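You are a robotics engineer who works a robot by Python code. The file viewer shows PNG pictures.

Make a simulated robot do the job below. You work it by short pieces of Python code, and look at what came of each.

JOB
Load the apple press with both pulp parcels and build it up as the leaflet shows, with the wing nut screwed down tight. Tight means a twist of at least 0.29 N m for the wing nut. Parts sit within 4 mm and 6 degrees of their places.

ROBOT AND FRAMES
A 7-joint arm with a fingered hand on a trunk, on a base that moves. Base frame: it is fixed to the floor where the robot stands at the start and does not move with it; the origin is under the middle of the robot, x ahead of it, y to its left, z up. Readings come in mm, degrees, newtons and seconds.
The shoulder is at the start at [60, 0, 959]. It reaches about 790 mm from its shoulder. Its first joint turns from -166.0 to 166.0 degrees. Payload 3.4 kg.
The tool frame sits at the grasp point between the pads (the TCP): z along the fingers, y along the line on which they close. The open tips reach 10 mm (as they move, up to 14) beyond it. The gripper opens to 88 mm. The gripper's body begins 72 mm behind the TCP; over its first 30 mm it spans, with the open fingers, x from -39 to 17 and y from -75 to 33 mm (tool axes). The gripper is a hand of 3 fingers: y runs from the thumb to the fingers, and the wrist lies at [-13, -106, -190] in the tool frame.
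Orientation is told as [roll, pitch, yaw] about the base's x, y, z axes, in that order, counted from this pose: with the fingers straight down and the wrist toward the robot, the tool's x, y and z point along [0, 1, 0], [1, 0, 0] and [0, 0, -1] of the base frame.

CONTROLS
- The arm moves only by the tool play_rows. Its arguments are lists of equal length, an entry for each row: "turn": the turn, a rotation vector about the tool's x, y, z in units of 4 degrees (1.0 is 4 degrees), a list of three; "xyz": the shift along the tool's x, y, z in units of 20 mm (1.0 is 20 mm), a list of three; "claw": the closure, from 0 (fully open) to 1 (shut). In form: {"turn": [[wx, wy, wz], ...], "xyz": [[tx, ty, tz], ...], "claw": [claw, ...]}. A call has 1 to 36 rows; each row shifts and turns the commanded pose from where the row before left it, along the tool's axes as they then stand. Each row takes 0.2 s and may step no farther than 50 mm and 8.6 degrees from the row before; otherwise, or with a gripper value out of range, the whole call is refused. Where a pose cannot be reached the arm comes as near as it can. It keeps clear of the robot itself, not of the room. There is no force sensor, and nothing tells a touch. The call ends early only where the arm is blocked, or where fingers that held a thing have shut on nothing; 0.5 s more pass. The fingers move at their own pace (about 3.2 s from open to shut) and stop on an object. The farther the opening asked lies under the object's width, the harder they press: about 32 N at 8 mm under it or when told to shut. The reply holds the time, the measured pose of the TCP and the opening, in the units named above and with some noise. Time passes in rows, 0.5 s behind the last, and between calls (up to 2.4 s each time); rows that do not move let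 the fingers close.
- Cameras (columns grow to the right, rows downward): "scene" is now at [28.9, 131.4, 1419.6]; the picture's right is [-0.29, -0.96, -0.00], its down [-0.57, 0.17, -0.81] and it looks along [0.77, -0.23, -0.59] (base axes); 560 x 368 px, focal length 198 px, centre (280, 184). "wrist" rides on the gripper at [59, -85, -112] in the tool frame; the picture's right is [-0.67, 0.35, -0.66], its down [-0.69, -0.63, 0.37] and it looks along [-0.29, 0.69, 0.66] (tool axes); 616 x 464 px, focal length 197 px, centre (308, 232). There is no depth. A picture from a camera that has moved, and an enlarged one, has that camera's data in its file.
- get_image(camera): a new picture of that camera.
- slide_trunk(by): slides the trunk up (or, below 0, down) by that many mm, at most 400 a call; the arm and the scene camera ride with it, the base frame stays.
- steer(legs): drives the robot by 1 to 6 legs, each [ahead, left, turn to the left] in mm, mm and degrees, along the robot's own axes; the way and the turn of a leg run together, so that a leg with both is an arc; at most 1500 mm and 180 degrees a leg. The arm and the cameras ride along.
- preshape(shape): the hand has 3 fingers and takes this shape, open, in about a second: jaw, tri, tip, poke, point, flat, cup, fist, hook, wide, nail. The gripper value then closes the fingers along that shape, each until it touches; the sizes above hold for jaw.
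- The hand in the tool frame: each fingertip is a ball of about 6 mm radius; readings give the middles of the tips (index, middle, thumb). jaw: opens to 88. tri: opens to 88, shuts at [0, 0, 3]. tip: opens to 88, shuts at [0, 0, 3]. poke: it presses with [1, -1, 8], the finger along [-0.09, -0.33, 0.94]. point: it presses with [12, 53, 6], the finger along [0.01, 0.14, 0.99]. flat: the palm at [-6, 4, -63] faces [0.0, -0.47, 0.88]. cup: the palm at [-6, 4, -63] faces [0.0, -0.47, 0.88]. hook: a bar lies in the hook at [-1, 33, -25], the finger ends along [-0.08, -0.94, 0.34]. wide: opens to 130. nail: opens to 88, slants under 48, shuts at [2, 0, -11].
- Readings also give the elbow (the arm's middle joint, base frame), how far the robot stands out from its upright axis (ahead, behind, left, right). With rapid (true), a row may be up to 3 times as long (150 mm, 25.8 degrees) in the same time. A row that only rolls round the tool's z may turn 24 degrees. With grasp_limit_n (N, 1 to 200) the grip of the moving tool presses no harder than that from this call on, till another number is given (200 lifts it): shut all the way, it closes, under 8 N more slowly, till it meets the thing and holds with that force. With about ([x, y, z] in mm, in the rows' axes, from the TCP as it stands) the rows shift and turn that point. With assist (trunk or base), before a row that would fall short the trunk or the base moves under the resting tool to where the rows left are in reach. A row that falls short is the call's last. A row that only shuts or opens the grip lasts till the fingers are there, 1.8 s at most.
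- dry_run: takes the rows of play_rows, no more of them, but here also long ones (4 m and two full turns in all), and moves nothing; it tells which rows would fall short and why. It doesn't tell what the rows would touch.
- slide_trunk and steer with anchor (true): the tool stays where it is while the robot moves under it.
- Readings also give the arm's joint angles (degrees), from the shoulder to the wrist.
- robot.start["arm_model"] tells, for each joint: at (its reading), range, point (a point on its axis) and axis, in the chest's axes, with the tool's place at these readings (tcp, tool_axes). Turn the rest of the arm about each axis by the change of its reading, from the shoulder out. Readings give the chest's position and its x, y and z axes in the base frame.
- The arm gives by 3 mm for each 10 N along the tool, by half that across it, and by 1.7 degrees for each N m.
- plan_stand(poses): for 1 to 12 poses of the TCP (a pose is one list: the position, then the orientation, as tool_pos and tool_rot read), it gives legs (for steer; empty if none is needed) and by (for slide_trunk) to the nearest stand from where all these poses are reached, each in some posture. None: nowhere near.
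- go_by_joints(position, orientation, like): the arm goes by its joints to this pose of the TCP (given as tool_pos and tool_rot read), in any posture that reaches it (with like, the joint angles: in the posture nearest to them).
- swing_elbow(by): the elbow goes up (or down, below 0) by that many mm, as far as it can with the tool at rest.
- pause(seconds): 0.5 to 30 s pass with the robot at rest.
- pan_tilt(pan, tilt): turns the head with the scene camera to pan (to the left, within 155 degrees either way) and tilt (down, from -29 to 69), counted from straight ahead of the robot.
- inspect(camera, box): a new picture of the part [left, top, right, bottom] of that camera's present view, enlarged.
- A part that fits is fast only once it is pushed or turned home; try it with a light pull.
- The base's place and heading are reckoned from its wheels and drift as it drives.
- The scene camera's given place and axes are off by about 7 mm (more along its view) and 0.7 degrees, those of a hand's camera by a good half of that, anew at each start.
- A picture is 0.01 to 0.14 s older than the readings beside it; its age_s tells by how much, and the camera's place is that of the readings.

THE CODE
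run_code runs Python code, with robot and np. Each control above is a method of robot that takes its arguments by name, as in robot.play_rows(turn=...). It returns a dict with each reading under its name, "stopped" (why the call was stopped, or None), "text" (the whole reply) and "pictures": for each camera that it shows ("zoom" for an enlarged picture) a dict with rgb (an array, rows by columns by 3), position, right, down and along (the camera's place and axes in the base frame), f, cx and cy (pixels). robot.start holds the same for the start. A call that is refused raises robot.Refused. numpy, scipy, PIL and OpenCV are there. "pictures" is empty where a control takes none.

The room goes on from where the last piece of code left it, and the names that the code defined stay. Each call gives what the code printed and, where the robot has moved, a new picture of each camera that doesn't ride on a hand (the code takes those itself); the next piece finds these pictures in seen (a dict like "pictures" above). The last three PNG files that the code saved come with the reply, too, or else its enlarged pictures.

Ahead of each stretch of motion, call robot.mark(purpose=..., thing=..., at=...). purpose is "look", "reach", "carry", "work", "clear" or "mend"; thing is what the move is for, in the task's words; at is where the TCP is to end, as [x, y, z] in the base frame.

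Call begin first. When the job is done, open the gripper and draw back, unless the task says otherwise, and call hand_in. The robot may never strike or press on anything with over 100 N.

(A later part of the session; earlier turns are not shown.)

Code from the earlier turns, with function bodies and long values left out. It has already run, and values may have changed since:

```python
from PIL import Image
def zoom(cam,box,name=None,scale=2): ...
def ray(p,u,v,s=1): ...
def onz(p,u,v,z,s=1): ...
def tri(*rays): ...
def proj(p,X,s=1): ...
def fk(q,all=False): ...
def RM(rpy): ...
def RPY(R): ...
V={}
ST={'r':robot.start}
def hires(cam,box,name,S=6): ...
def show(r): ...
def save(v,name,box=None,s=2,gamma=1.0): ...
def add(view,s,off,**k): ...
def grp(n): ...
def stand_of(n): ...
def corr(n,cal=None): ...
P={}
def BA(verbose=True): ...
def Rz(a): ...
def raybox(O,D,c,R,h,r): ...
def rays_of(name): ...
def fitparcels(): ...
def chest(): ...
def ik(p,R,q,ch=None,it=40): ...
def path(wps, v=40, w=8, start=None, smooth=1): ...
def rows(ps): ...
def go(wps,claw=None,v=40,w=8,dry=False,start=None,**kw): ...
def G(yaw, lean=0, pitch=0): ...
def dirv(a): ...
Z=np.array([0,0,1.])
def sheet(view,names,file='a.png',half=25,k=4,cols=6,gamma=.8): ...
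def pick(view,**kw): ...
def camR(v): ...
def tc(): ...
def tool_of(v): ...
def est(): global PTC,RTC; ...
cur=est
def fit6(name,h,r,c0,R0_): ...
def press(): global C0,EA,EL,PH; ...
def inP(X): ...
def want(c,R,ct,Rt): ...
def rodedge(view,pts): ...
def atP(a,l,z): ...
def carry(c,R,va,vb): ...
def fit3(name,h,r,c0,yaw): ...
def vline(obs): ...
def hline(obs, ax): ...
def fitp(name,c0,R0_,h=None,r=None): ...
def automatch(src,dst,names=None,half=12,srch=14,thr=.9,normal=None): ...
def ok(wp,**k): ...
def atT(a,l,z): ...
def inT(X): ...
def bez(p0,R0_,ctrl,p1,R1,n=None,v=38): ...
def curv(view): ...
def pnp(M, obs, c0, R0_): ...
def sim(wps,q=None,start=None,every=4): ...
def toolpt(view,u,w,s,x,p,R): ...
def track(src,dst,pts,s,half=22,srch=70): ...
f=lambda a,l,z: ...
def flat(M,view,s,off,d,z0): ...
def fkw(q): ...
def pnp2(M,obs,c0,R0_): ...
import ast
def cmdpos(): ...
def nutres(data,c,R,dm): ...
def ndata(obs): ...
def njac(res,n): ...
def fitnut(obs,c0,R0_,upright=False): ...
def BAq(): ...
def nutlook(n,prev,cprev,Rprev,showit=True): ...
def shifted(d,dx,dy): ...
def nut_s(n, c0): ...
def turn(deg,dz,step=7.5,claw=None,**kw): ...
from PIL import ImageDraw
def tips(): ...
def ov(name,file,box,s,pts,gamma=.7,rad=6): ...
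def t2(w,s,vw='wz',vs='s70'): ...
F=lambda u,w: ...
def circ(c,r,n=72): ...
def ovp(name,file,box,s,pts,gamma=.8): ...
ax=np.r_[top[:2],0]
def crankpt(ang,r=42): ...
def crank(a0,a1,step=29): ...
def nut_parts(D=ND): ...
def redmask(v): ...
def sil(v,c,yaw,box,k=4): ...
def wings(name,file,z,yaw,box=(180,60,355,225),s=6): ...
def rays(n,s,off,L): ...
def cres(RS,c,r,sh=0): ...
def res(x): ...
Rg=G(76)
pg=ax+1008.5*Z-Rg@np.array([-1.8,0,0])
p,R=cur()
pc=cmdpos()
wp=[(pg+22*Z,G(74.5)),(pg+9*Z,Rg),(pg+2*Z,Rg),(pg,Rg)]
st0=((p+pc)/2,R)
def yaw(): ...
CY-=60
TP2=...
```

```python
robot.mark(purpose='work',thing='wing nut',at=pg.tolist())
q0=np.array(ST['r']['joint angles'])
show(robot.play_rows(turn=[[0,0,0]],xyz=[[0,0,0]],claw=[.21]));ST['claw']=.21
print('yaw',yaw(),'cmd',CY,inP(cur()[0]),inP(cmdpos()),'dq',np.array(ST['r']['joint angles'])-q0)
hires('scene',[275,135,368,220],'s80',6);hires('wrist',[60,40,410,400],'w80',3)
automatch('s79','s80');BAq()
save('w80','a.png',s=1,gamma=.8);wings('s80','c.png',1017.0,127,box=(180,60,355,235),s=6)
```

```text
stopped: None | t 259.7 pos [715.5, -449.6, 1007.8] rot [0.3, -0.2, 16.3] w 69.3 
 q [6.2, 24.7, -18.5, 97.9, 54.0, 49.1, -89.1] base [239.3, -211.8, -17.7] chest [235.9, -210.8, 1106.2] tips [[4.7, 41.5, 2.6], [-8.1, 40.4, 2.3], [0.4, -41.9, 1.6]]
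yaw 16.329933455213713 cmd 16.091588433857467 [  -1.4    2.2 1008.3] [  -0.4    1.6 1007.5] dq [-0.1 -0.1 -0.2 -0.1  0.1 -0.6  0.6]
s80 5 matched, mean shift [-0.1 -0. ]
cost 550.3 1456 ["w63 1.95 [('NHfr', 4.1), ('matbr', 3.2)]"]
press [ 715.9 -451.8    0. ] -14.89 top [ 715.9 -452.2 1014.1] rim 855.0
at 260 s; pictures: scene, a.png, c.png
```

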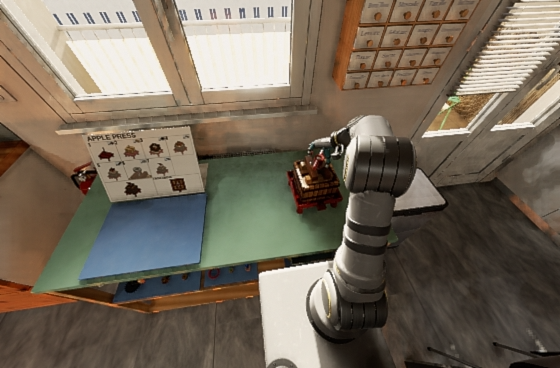

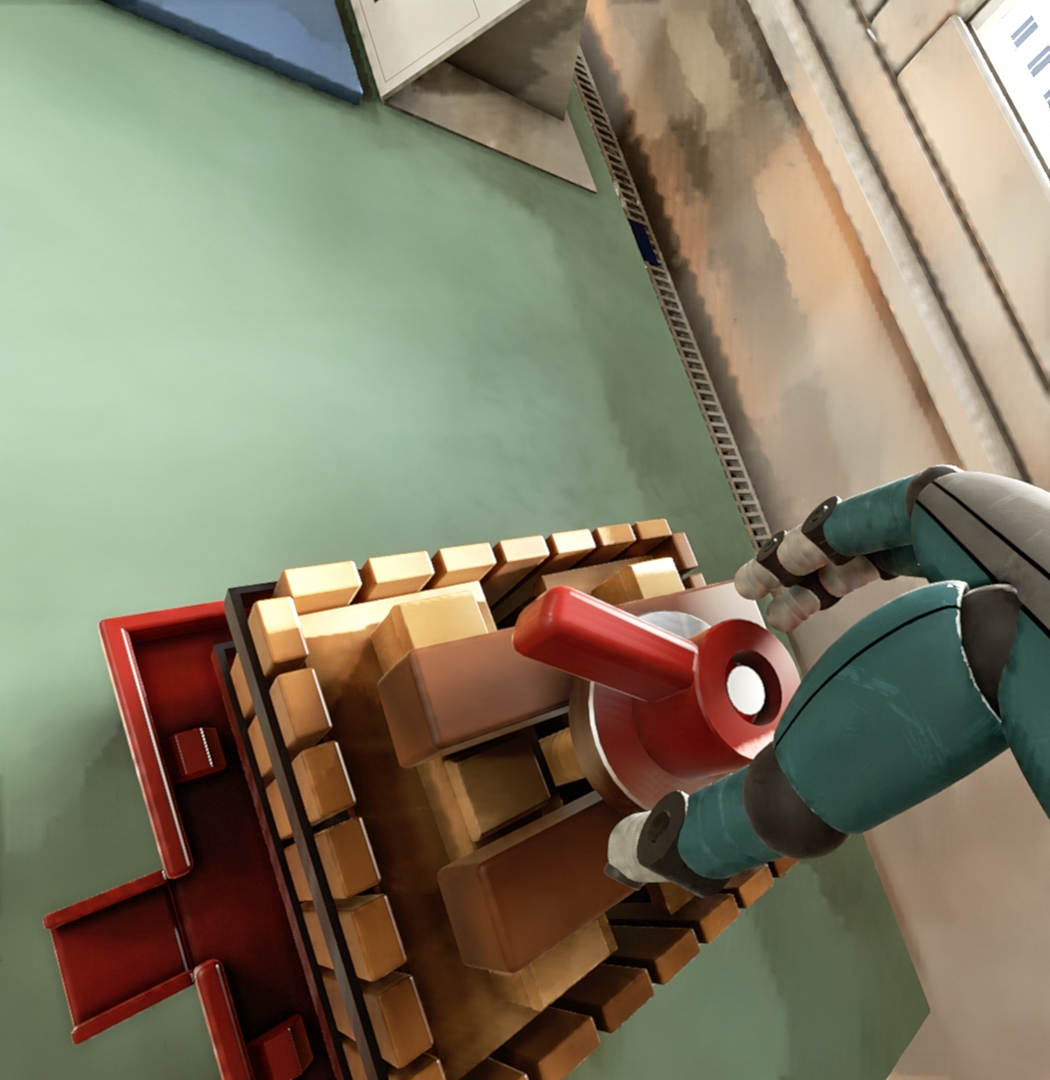

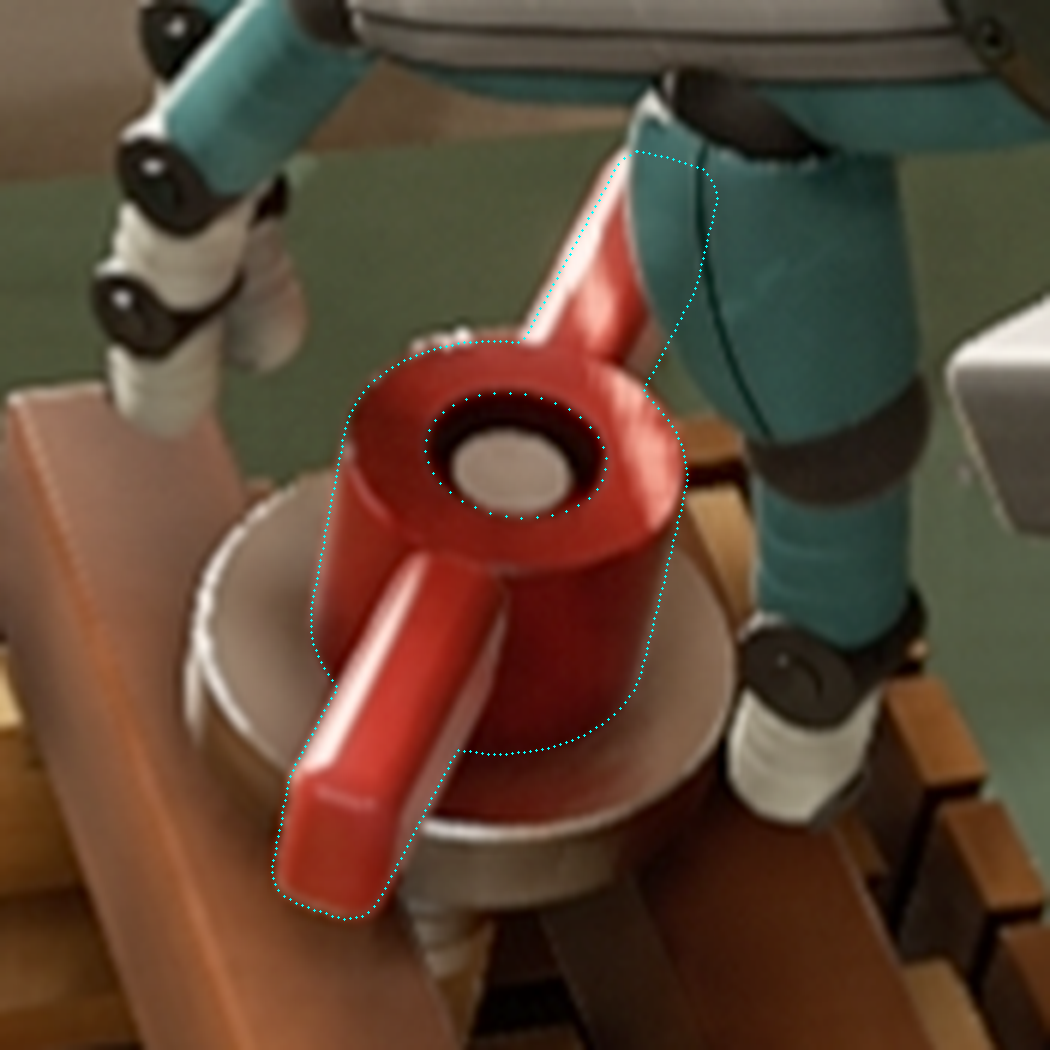

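```python
def wpose(psi,hx,z=1008.5): R=G(psi);return (ax+z*Z-R@np.array([hx,-.3,0]),R)
p,R=cur();st0=((p+cmdpos())/2,G(CY))
ps=[10,2,-6,-14,-21,-26.5,-30,-33,-35.5];hs=[-2.4,-3,-3.6,-4.2,-4.4,-4.4,-4.4,-4.4,-4.4]
wp=[wpose(a,h) for a,h in zip(ps,hs)]
robot.mark(purpose='work',thing='wing nut',at=wp[-1][0].tolist())
if ok(wp,start=st0):
    go(wp,claw=.21,start=st0);CY=ps[-1]
    print('yaw',yaw(),'cmd',CY,inP(cur()[0]),inP(cmdpos()),inP(wp[-1][0]))
    hires('scene',[275,135,368,220],'s81',6);hires('wrist',[60,40,410,400],'w81',3)
    automatch('s80','s81');BAq();track('s80','s81',TP2,1,half=10,srch=12)
    save('w81','a.png',s=1,gamma=.8);wings('s81','c.png',1017.0,127,box=(140,60,400,300),s=4)
```

```text
9 every row is in reach
stopped: None | t 262.9 pos [717.7, -447.9, 1009.0] rot [0.0, 0.3, -34.2] w 70.0 
 q [-29.6, 19.7, -44.2, 110.3, 26.3, 20.2, -13.8] base [239.3, -211.8, -17.7] chest [235.9, -210.3, 1106.2] tips [[4.7, 41.5, 2.6], [-7.7, 41.4, 2.5], [-1.8, -42.3, 2.0]]
err [0.1 0.4 0.3] [0.2 0.2 1.3]
yaw -34.197234334333245 cmd -35.5 [   1.3    4.4 1008.8] [   0.9    3.7 1008.8] [   1.3    4.  1008.5]
s81 5 matched, mean shift [-0.  0.]
cost 552.5 1466 ["w63 1.95 [('NHfr', 4.1), ('matbr', 3.2)]"]
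press [ 715.9 -451.8    0. ] -14.89 top [ 715.9 -452.2 1014.1] rim 855.0
[('tray_bl', 0, 0, 0.99), ('tray_fl', 0, 0, 0.98), ('tray_fr', -12, 12, 0.35), ('foot', 1, 0, 0.99), ('spout', 1, 0, 0.98), ('hoop_fl', 0, -1, 0.98), ('nb_tooth', 0, 0, 0.97), ('fb_tooth', 1, 0, 0.99), ('Lblk', 10, -12, 0.28), ('Lblk_far', 1, 0, 0.98), ('Rblk', 10, -12, 0.29)]
at 263 s; pictures: scene, a.png, c.png
```

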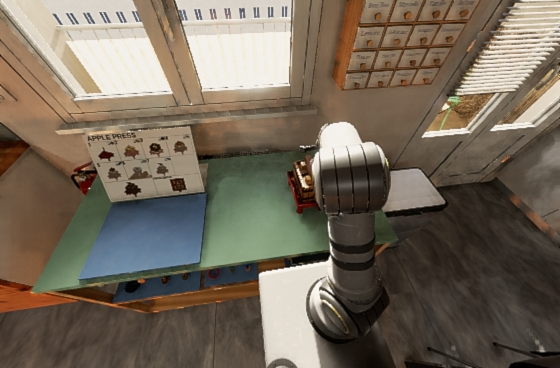

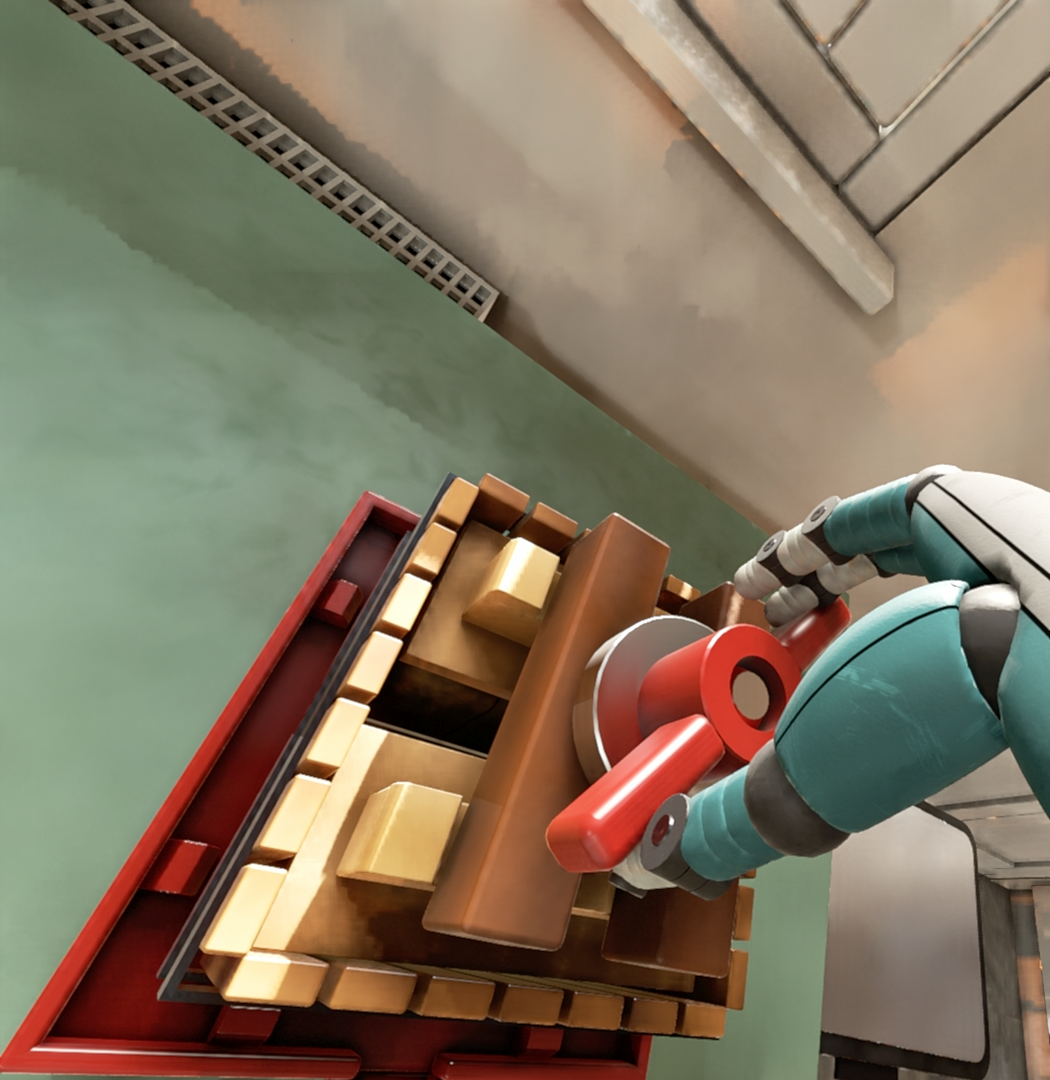

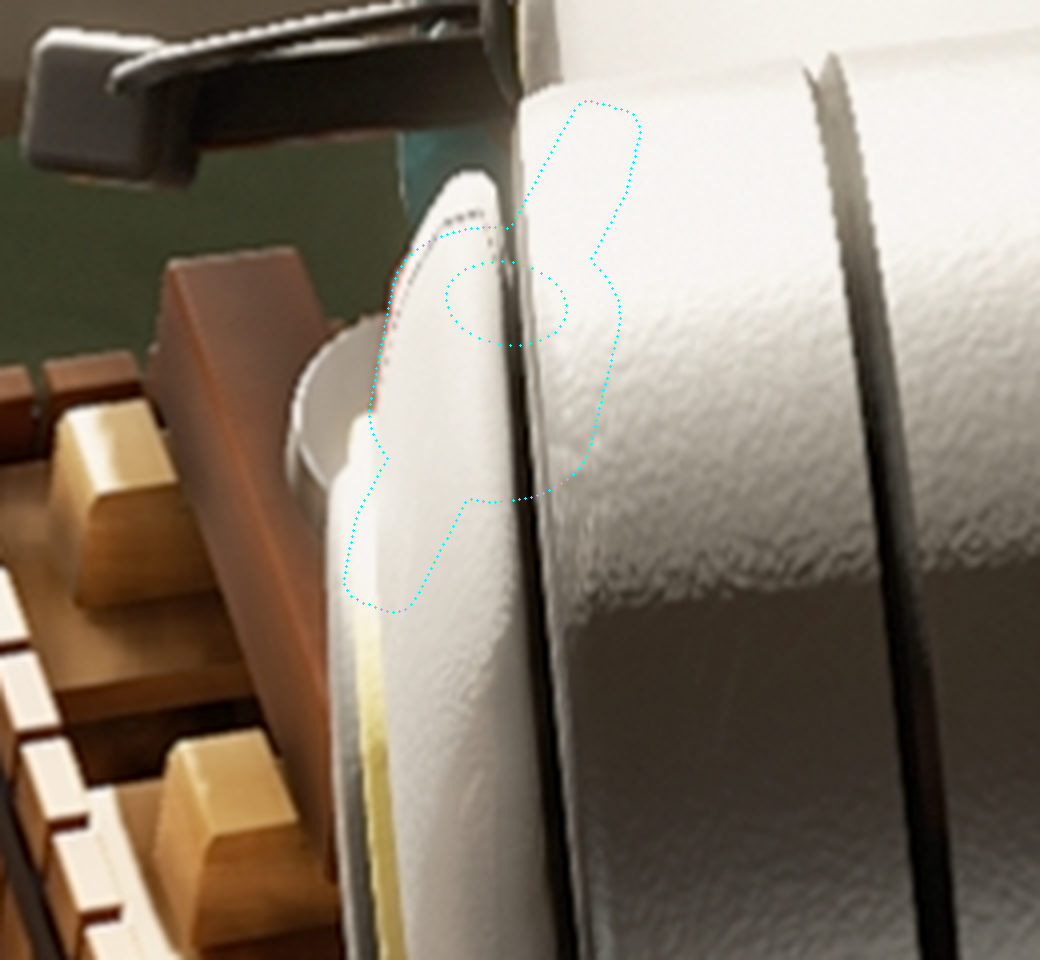

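```python
v=corr('w81')
im=Image.fromarray((255*(v['rgb']/255.)**.7).astype(np.uint8)).crop((0,450,900,1080)).resize((1350,945),Image.LANCZOS)
d=ImageDraw.Draw(im)
for n in ['Pfl','Pbl','NHfl','NHbl','LBob','LBib','LBif','LBof','LFob','LFib','LFif','LFof','FLil','FLir']:
    u,w=(proj(v,P[n])[0]-[0,450])*1.5;d.ellipse([u-2,w-2,u+2,w+2],outline='cyan');print(n,round(u),round(w))
im.save('a.png')
wings('w81','b.png',1017,124,box=(520,560,900,900),s=3)
wings('w80','c.png',1017,127,box=(490,560,870,900),s=3)
```

```text
Pfl -10 936
Pbl 549 62
NHfl 232 831
NHbl 675 36
LBob 513 195
LBib 537 206
LBif 514 249
LBof 484 239
LFob 271 588
LFib 311 596
LFif 269 669
LFof 229 661
FLil 345 840
FLir 420 845
at 263 s; pictures: a.png, b.png, c.png
```

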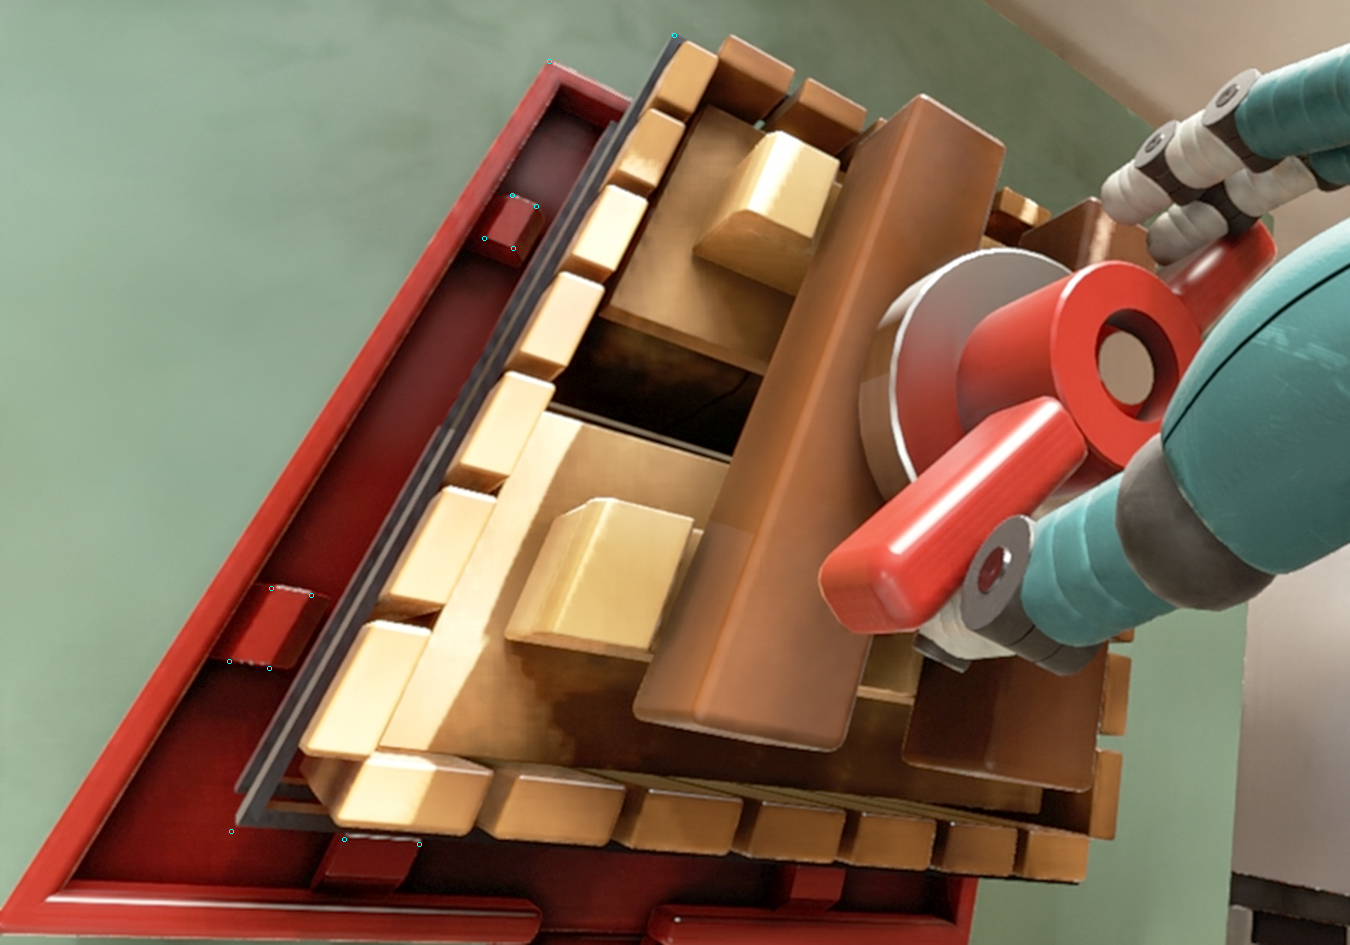

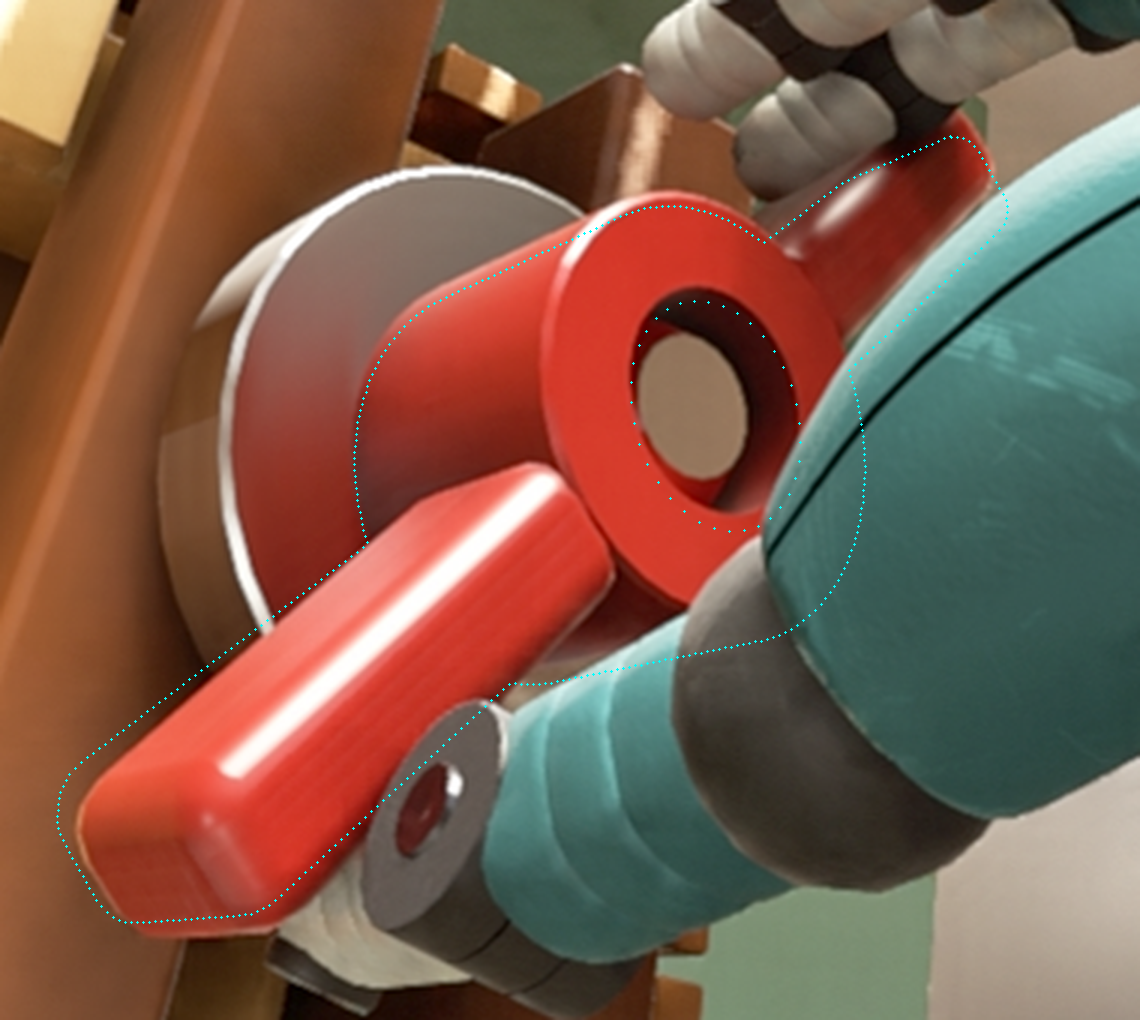

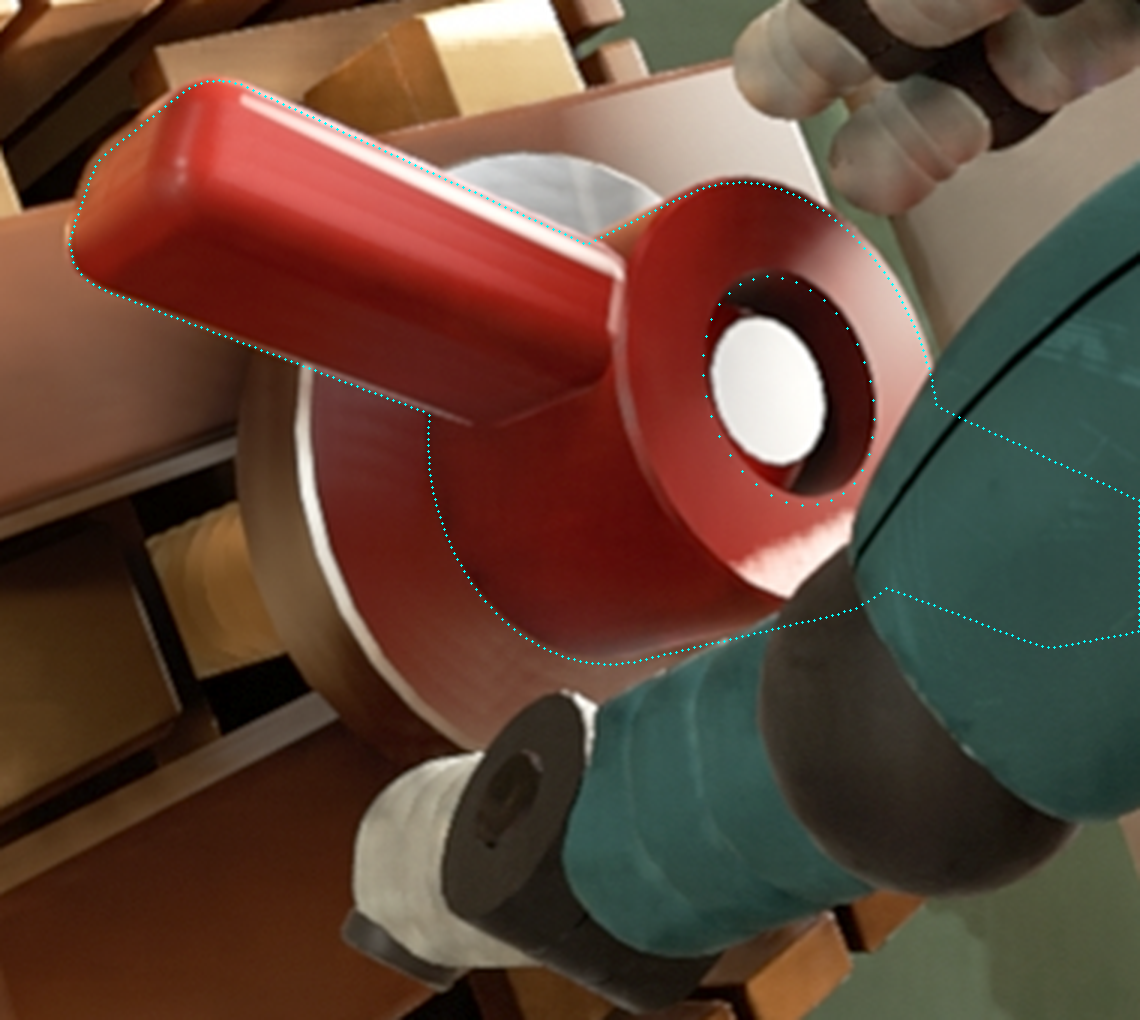

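```python
st0=wpose(CY,-4.4);wp=[wpose(CY-1.3,-4.7),wpose(CY-2.5,-5.0)]
robot.mark(purpose='work',thing='wing nut',at=wp[-1][0].tolist())
go(wp,claw=.21,start=st0);CY-=2.5
print('yaw',yaw(),'cmd',CY,inP(cur()[0]),inP(cmdpos()),inP(wp[-1][0]))
hires('scene',[275,135,368,220],'s82',6);hires('wrist',[60,40,410,400],'w82',3)
automatch('s81','s82');BAq();track('s81','s82',TP2,1,half=10,srch=12)
wings('w82','b.png',1017,127,box=(520,560,900,900),s=3)
```

```text
stopped: None | t 263.8 pos [718.1, -448.0, 1008.9] rot [0.1, 0.0, -36.7] w 69.1 
 q [-34.2, 21.3, -49.0, 110.4, 27.5, 20.1, -11.4] base [239.3, -211.8, -17.7] chest [235.3, -210.3, 1107.7] tips [[4.7, 41.5, 2.6], [-9.7, 40.4, 2.9], [0.6, -41.6, 2.5]]
err [-0.6 -0.   0.4] [ 0.1 -0.   1.3]
yaw -36.69722552228193 cmd -38.0 [   1.2    4.3 1008.9] [   1.5    4.2 1009. ] [   1.8    4.5 1008.5]
s82 5 matched, mean shift [0.1 0.2]
cost 554.7 1476 ["w63 1.95 [('NHfr', 4.1), ('matbr', 3.2)]"]
press [ 715.9 -451.8    0. ] -14.89 top [ 715.9 -452.2 1014.1] rim 855.0
[('tray_bl', 0, 1, 0.99), ('tray_fl', 0, 1, 0.96), ('tray_fr', -9, 7, 0.68), ('foot', -1, 0, 0.99), ('spout', 12, -3, 0.5), ('hoop_fl', 0, 1, 0.99), ('nb_tooth', -8, 2, 0.61), ('fb_tooth', -1, 1, 0.99), ('Lblk', 1, 12, 0.48), ('Lblk_far', -1, 1, 0.96), ('Rblk', -8, 5, 0.57)]
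at 264 s; pictures: scene, b.png
```

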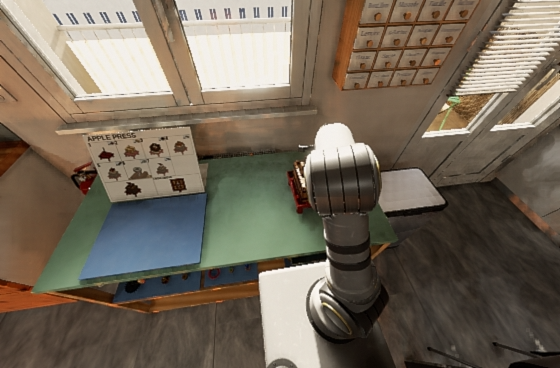

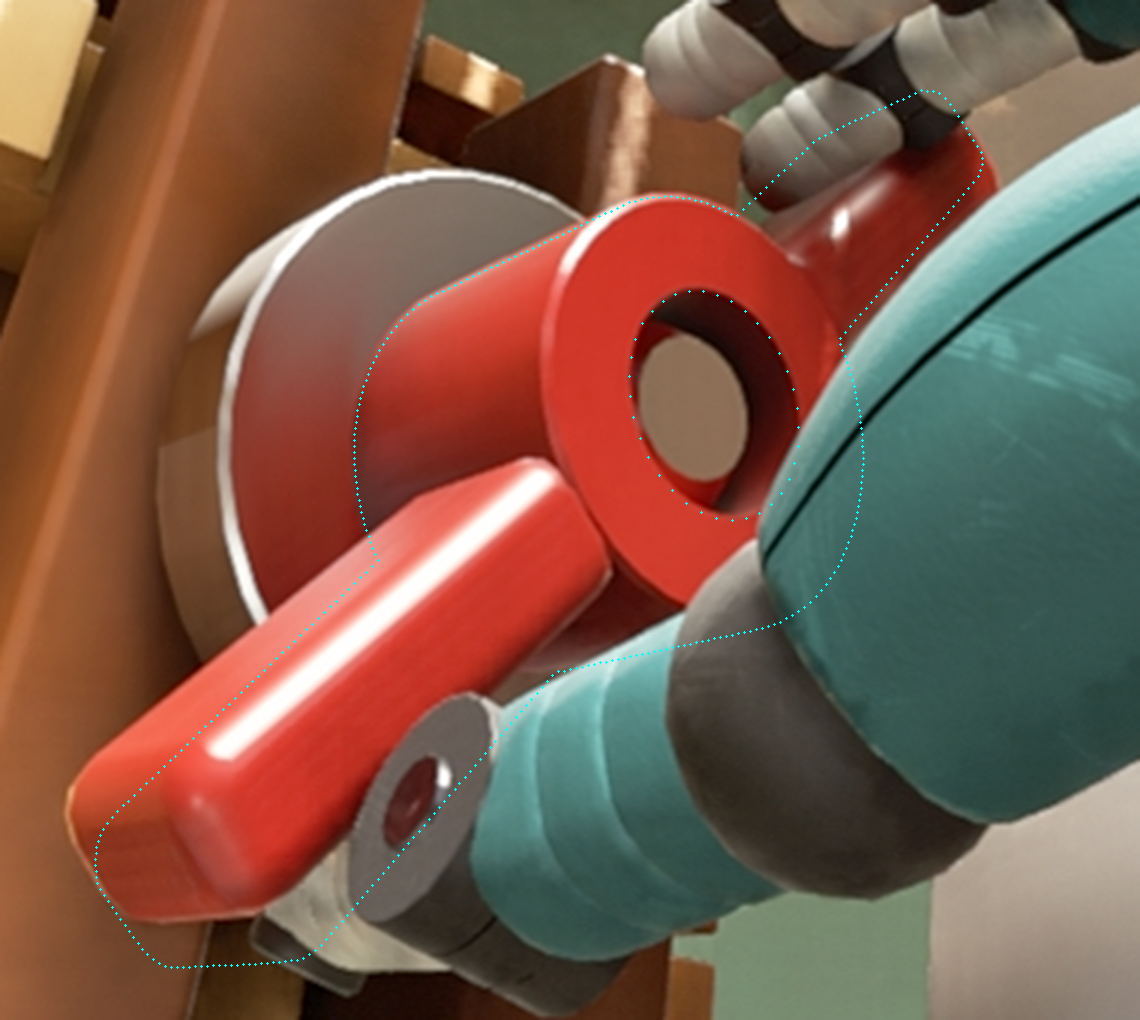

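```python
import linecache
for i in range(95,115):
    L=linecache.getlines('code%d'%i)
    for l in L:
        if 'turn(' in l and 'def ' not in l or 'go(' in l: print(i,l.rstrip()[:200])
for n in ('w64','w65','w66','w67','w77','w78','w79','w80','w81','w82'):
    s_=V[n]['st'];R=RM(s_['tool_rot']);Rc=tool_of(V[n])[1];A=np.array(s_['chest axes']).T;Rf=A@fk(s_['joint angles'])[1]
    print(n,s_['time_s'],[round(float(np.degrees(np.arctan2(r_[1,1],r_[0,1]))),2) for r_ in (R,Rc,Rf)])
wings('w82','b.png',1017,122.5,box=(520,560,900,900),s=3)
```

```text
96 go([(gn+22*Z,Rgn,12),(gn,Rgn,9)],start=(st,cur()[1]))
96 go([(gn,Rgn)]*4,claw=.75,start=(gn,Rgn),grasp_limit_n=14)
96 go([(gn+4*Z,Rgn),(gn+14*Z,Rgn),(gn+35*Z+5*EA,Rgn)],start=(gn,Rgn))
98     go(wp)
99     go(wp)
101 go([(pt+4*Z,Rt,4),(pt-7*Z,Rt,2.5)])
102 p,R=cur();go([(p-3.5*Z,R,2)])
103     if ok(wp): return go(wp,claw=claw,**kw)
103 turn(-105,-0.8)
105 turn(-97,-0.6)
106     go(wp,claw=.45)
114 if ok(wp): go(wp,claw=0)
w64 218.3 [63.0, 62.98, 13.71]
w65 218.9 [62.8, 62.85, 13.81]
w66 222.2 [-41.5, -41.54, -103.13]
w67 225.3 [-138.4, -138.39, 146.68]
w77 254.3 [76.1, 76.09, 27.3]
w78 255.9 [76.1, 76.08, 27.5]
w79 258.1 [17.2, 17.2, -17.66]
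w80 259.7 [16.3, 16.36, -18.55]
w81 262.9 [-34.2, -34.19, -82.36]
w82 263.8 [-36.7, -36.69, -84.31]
at 264 s; pictures: b.png
```

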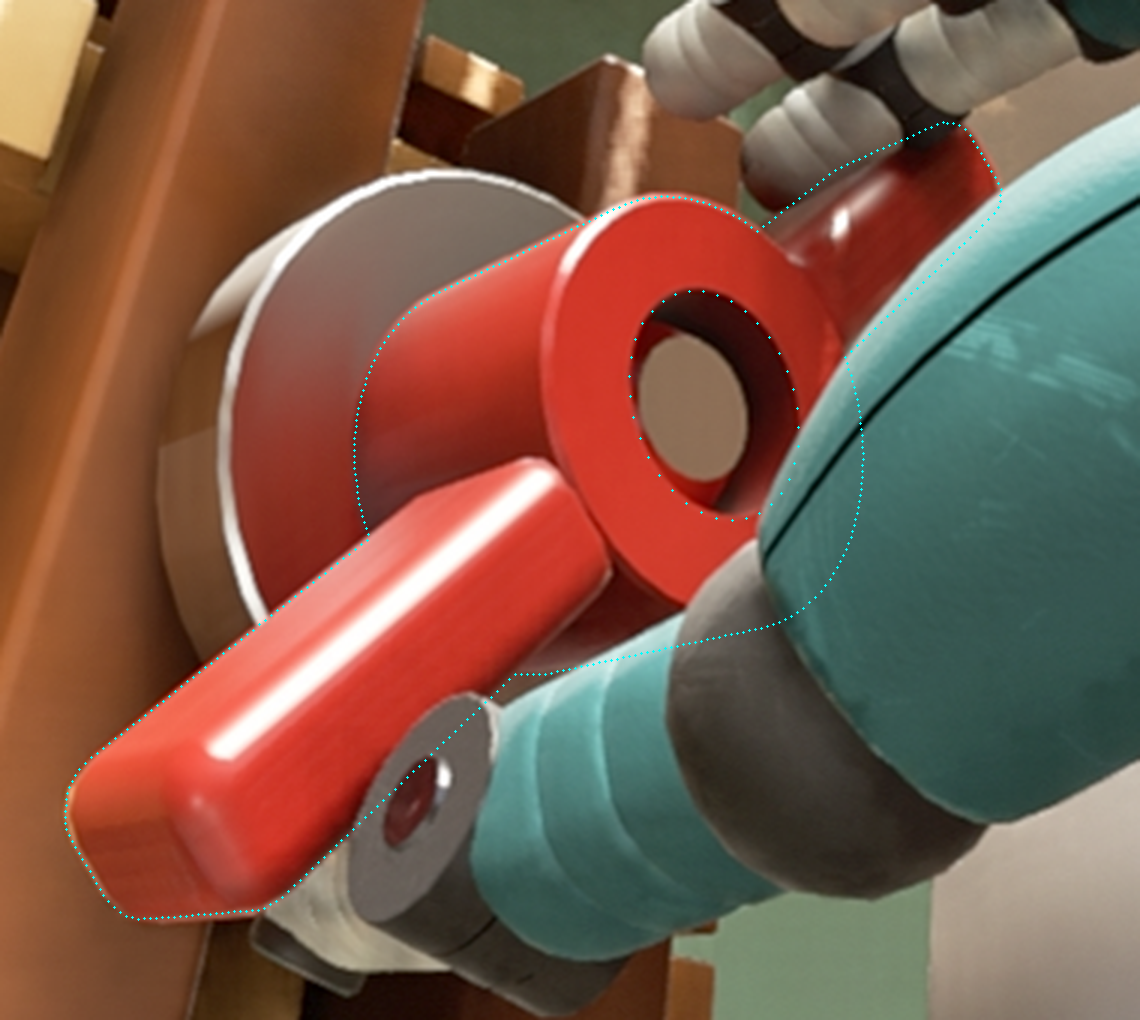

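```python
def twist(d,n,hx=-5.0):
    global CY
    st0=wpose(CY,-5.0);k=max(2,int(np.ceil(d/3)));wp=[wpose(CY-d*(i+1)/k,hx) for i in range(k)]
    robot.mark(purpose='work',thing='wing nut',at=wp[-1][0].tolist())
    go(wp,claw=.21,start=st0);CY-=d
    print('yaw',yaw(),'cmd',CY,'lag',yaw()-CY,inP(cur()[0]),inP(cmdpos()),inP(wp[-1][0]))
    hires('scene',[275,135,368,220],'s%d'%n,6);hires('wrist',[60,40,410,400],'w%d'%n,3)
    automatch('s%d'%(n-1),'s%d'%n);BAq();track('s80','s%d'%n,TP2,1,half=10,srch=12)
twist(7,83)
wings('w83','b.png',1017,117,box=(520,560,900,900),s=3);save('w83','a.png',s=1,gamma=.8)
```

```text
stopped: None | t 265.1 pos [719.7, -448.3, 1009.0] rot [0.4, 0.2, -43.2] w 69.7 
 q [-41.2, 24.7, -56.1, 109.8, 25.2, 21.4, -0.8] base [239.3, -211.8, -17.7] chest [235.3, -209.9, 1107.7] tips [[4.7, 41.5, 2.6], [-8.7, 40.7, 3.3], [-1.7, -42.6, 1.7]]
err [ 0.1  0.1 -0.2] [ 0.4 -0.1  1.8]
yaw -43.1588327259621 cmd -45.0 lag 1.8411672740379004 [   2.4    4.3 1008.3] [   2.5    4.  1008.9] [   2.3    4.2 1008.5]
s83 1 matched, mean shift [-0.2 -0. ]
cost 554.7 1478 ["w63 1.95 [('NHfr', 4.1), ('matbr', 3.2)]"]
press [ 715.9 -451.8    0. ] -14.89 top [ 715.9 -452.2 1014.1] rim 855.0
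[('tray_bl', 0, 0, 0.97), ('tray_fl', -6, 12, 0.72), ('tray_fr', -9, -12, 0.5), ('foot', -4, 0, 0.81), ('spout', -2, 2, 0.09), ('hoop_fl', -7, -11, 0.53), ('nb_tooth', 11, -3, 0.37), ('fb_tooth', -10, -11, 0.1), ('Lblk', -3, 7, 0.54), ('Lblk_far', 9, 5, 0.6), ('Rblk', -12, 4, 0.1)]
at 265 s; pictures: scene, b.png, a.png
```

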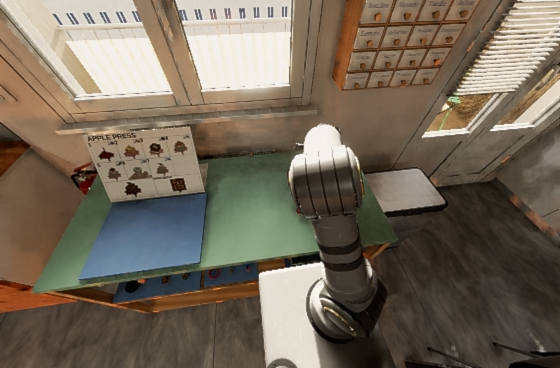

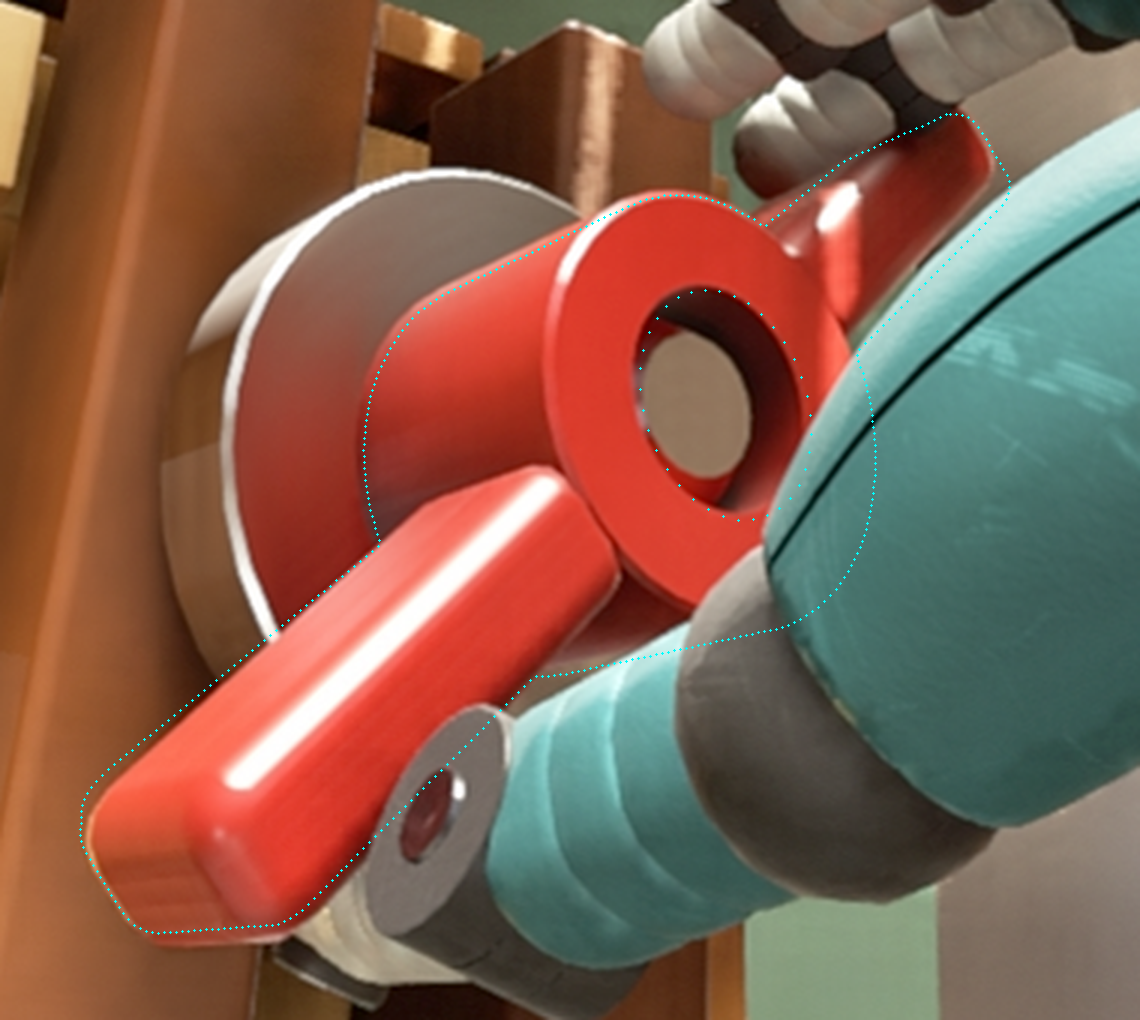

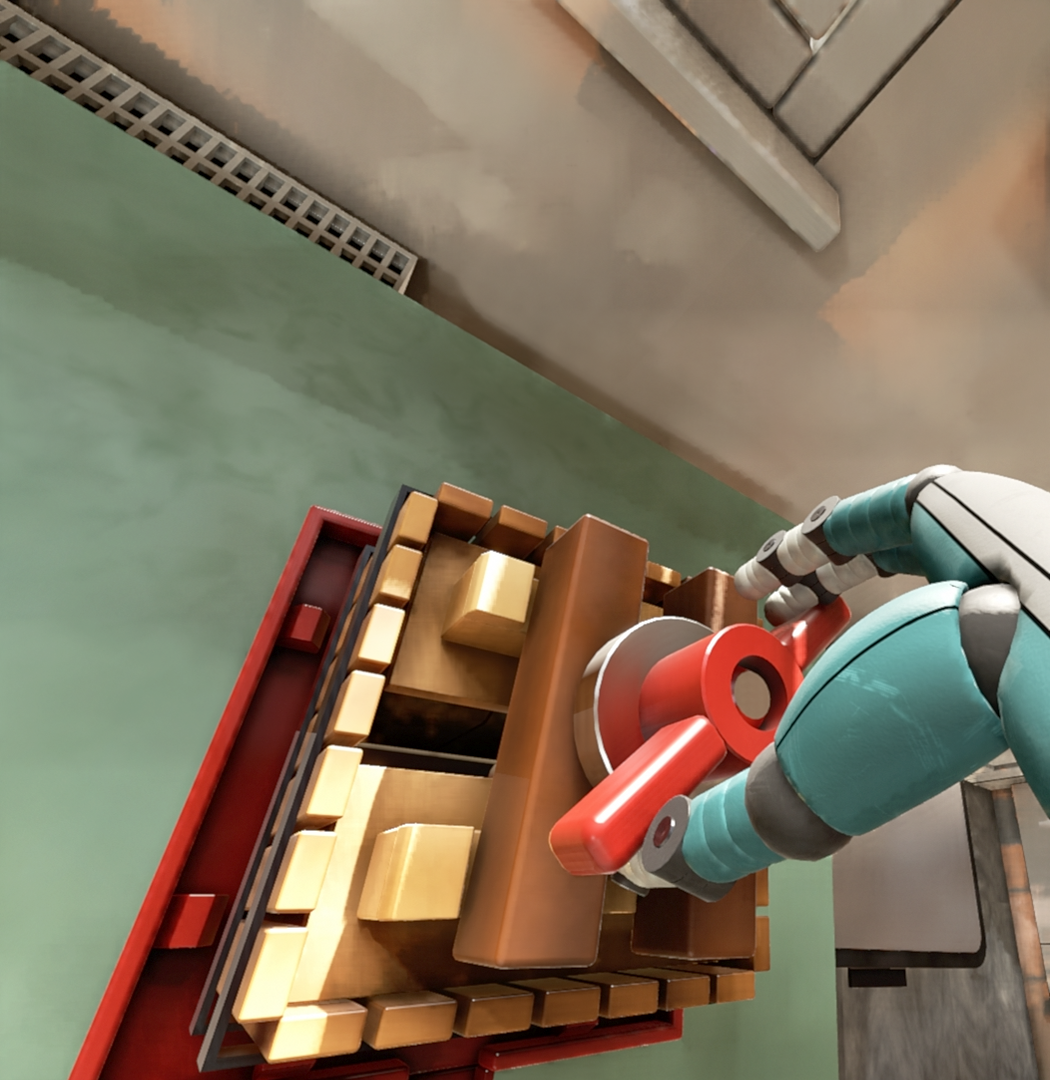

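```python
def dtips(x):
    tx=robot.dry_run(turn=[[0,0,0]],xyz=[x],claw=[.21])['text'];return np.array(ast.literal_eval(tx.split('(base frame): ')[1].split('\n')[0])).mean(0),tx.split('\n')[0][:100]
for L in (5,50):
    a,ta=dtips([0,L,0]);b,tb=dtips([0,-L,0]);d=a-b;print(L,ta,'|',tb,np.linalg.norm(d),np.degrees(np.arctan2(d[1],d[0])))
w=robot.get_image(camera='wrist')['pictures']['wrist'];R=tool_of(w)[1];print(np.degrees(np.arctan2(R[1,1],R[0,1])))
```

```text
5 every row is in reach | every row is in reach 200.11357886071715 -44.79754225778182
50 would fall short: row 1 (row 1: the arm is stretched; short by 803.0 mm and 0.0 degrees; no clear po | would fall short: row 1 (row 1: the arm would meet the robot's body; short by 828.0 mm and 0.0 degre 2000.1811862373313 -44.864964238915604
-43.11767110022538
at 265 s; pictures: scene
```

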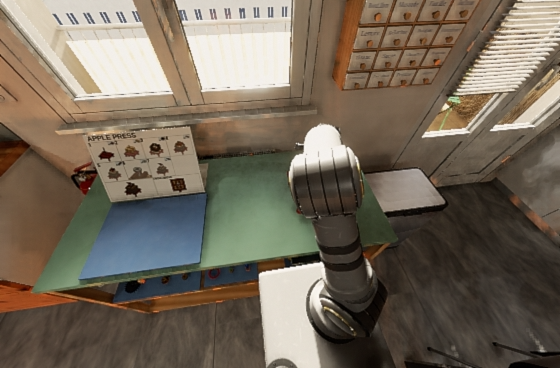

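```python
st0=wpose(CY,-5.0)
wp=[wpose(-40.5,-4.6),wpose(-34.5,-4.4),wpose(-31,-4.4,1014),wpose(-29,-4.4,1028)]
pe=atP(-130,-75,1105);Re=G(-17,0,8)
wp+=bez(wp[-1][0],wp[-1][1],[wp[-1][0]+70*Z],pe,Re,n=7)
robot.mark(purpose='clear',thing='wing nut',at=pe.tolist())
if ok(wp,start=st0):
    go(wp,claw=[.21,.21,.21,.21,.1,0],start=st0)
    a,_=dtips([0,50,0]);b,_=dtips([0,-50,0]);d=a-b;print('free lag',yaw()-np.degrees(np.arctan2(d[1],d[0])))
    hires('scene',[275,135,368,220],'s84',6);hires('wrist',[60,40,410,400],'w84',3)
    automatch('s76','s84');BAq();track('s76','s84',TP2,1,half=10,srch=12)
    save('s84','a.png',s=2,gamma=.8);save('w84','b.png',s=1,gamma=.8);wings('s84','c.png',1016.9,118,box=(180,60,355,235))
```

```text
11 every row is in reach
stopped: None | t 268.5 pos [571.7, -490.8, 1107.0] rot [0.3, 8.2, -16.9] w 83.2 
 q [-19.4, -6.2, -50.4, 111.3, 14.1, 49.0, -39.6] base [239.3, -211.8, -17.7] chest [235.0, -210.5, 1107.7] tips [[6.6, 48.7, 1.9], [-9.1, 49.4, 3.5], [-0.4, -50.2, 1.3]]
err [ 0.8 -0.5  1.8] [0.4 0.  0. ]
free lag -0.11693001961796767
s84 5 matched, mean shift [-0.  -0.1]
cost 556.7 1488 ["w63 1.95 [('NHfr', 4.1), ('matbr', 3.2)]"]
press [ 715.9 -451.8    0. ] -14.89 top [ 715.9 -452.2 1014.1] rim 855.0
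[('tray_bl', 0, 0, 1.0), ('tray_fl', 0, -1, 0.97), ('tray_fr', 0, 0, 0.99), ('foot', 0, 0, 0.99), ('spout', 0, 0, 0.98), ('hoop_fl', 0, 0, 1.0), ('nb_tooth', -1, 0, 0.98), ('fb_tooth', 0, 0, 1.0), ('Lblk', -1, -1, 0.99), ('Lblk_far', -2, 7, 0.72), ('Rblk', -1, 0, 0.91)]
at 268 s; pictures: scene, a.png, b.png, c.png
```

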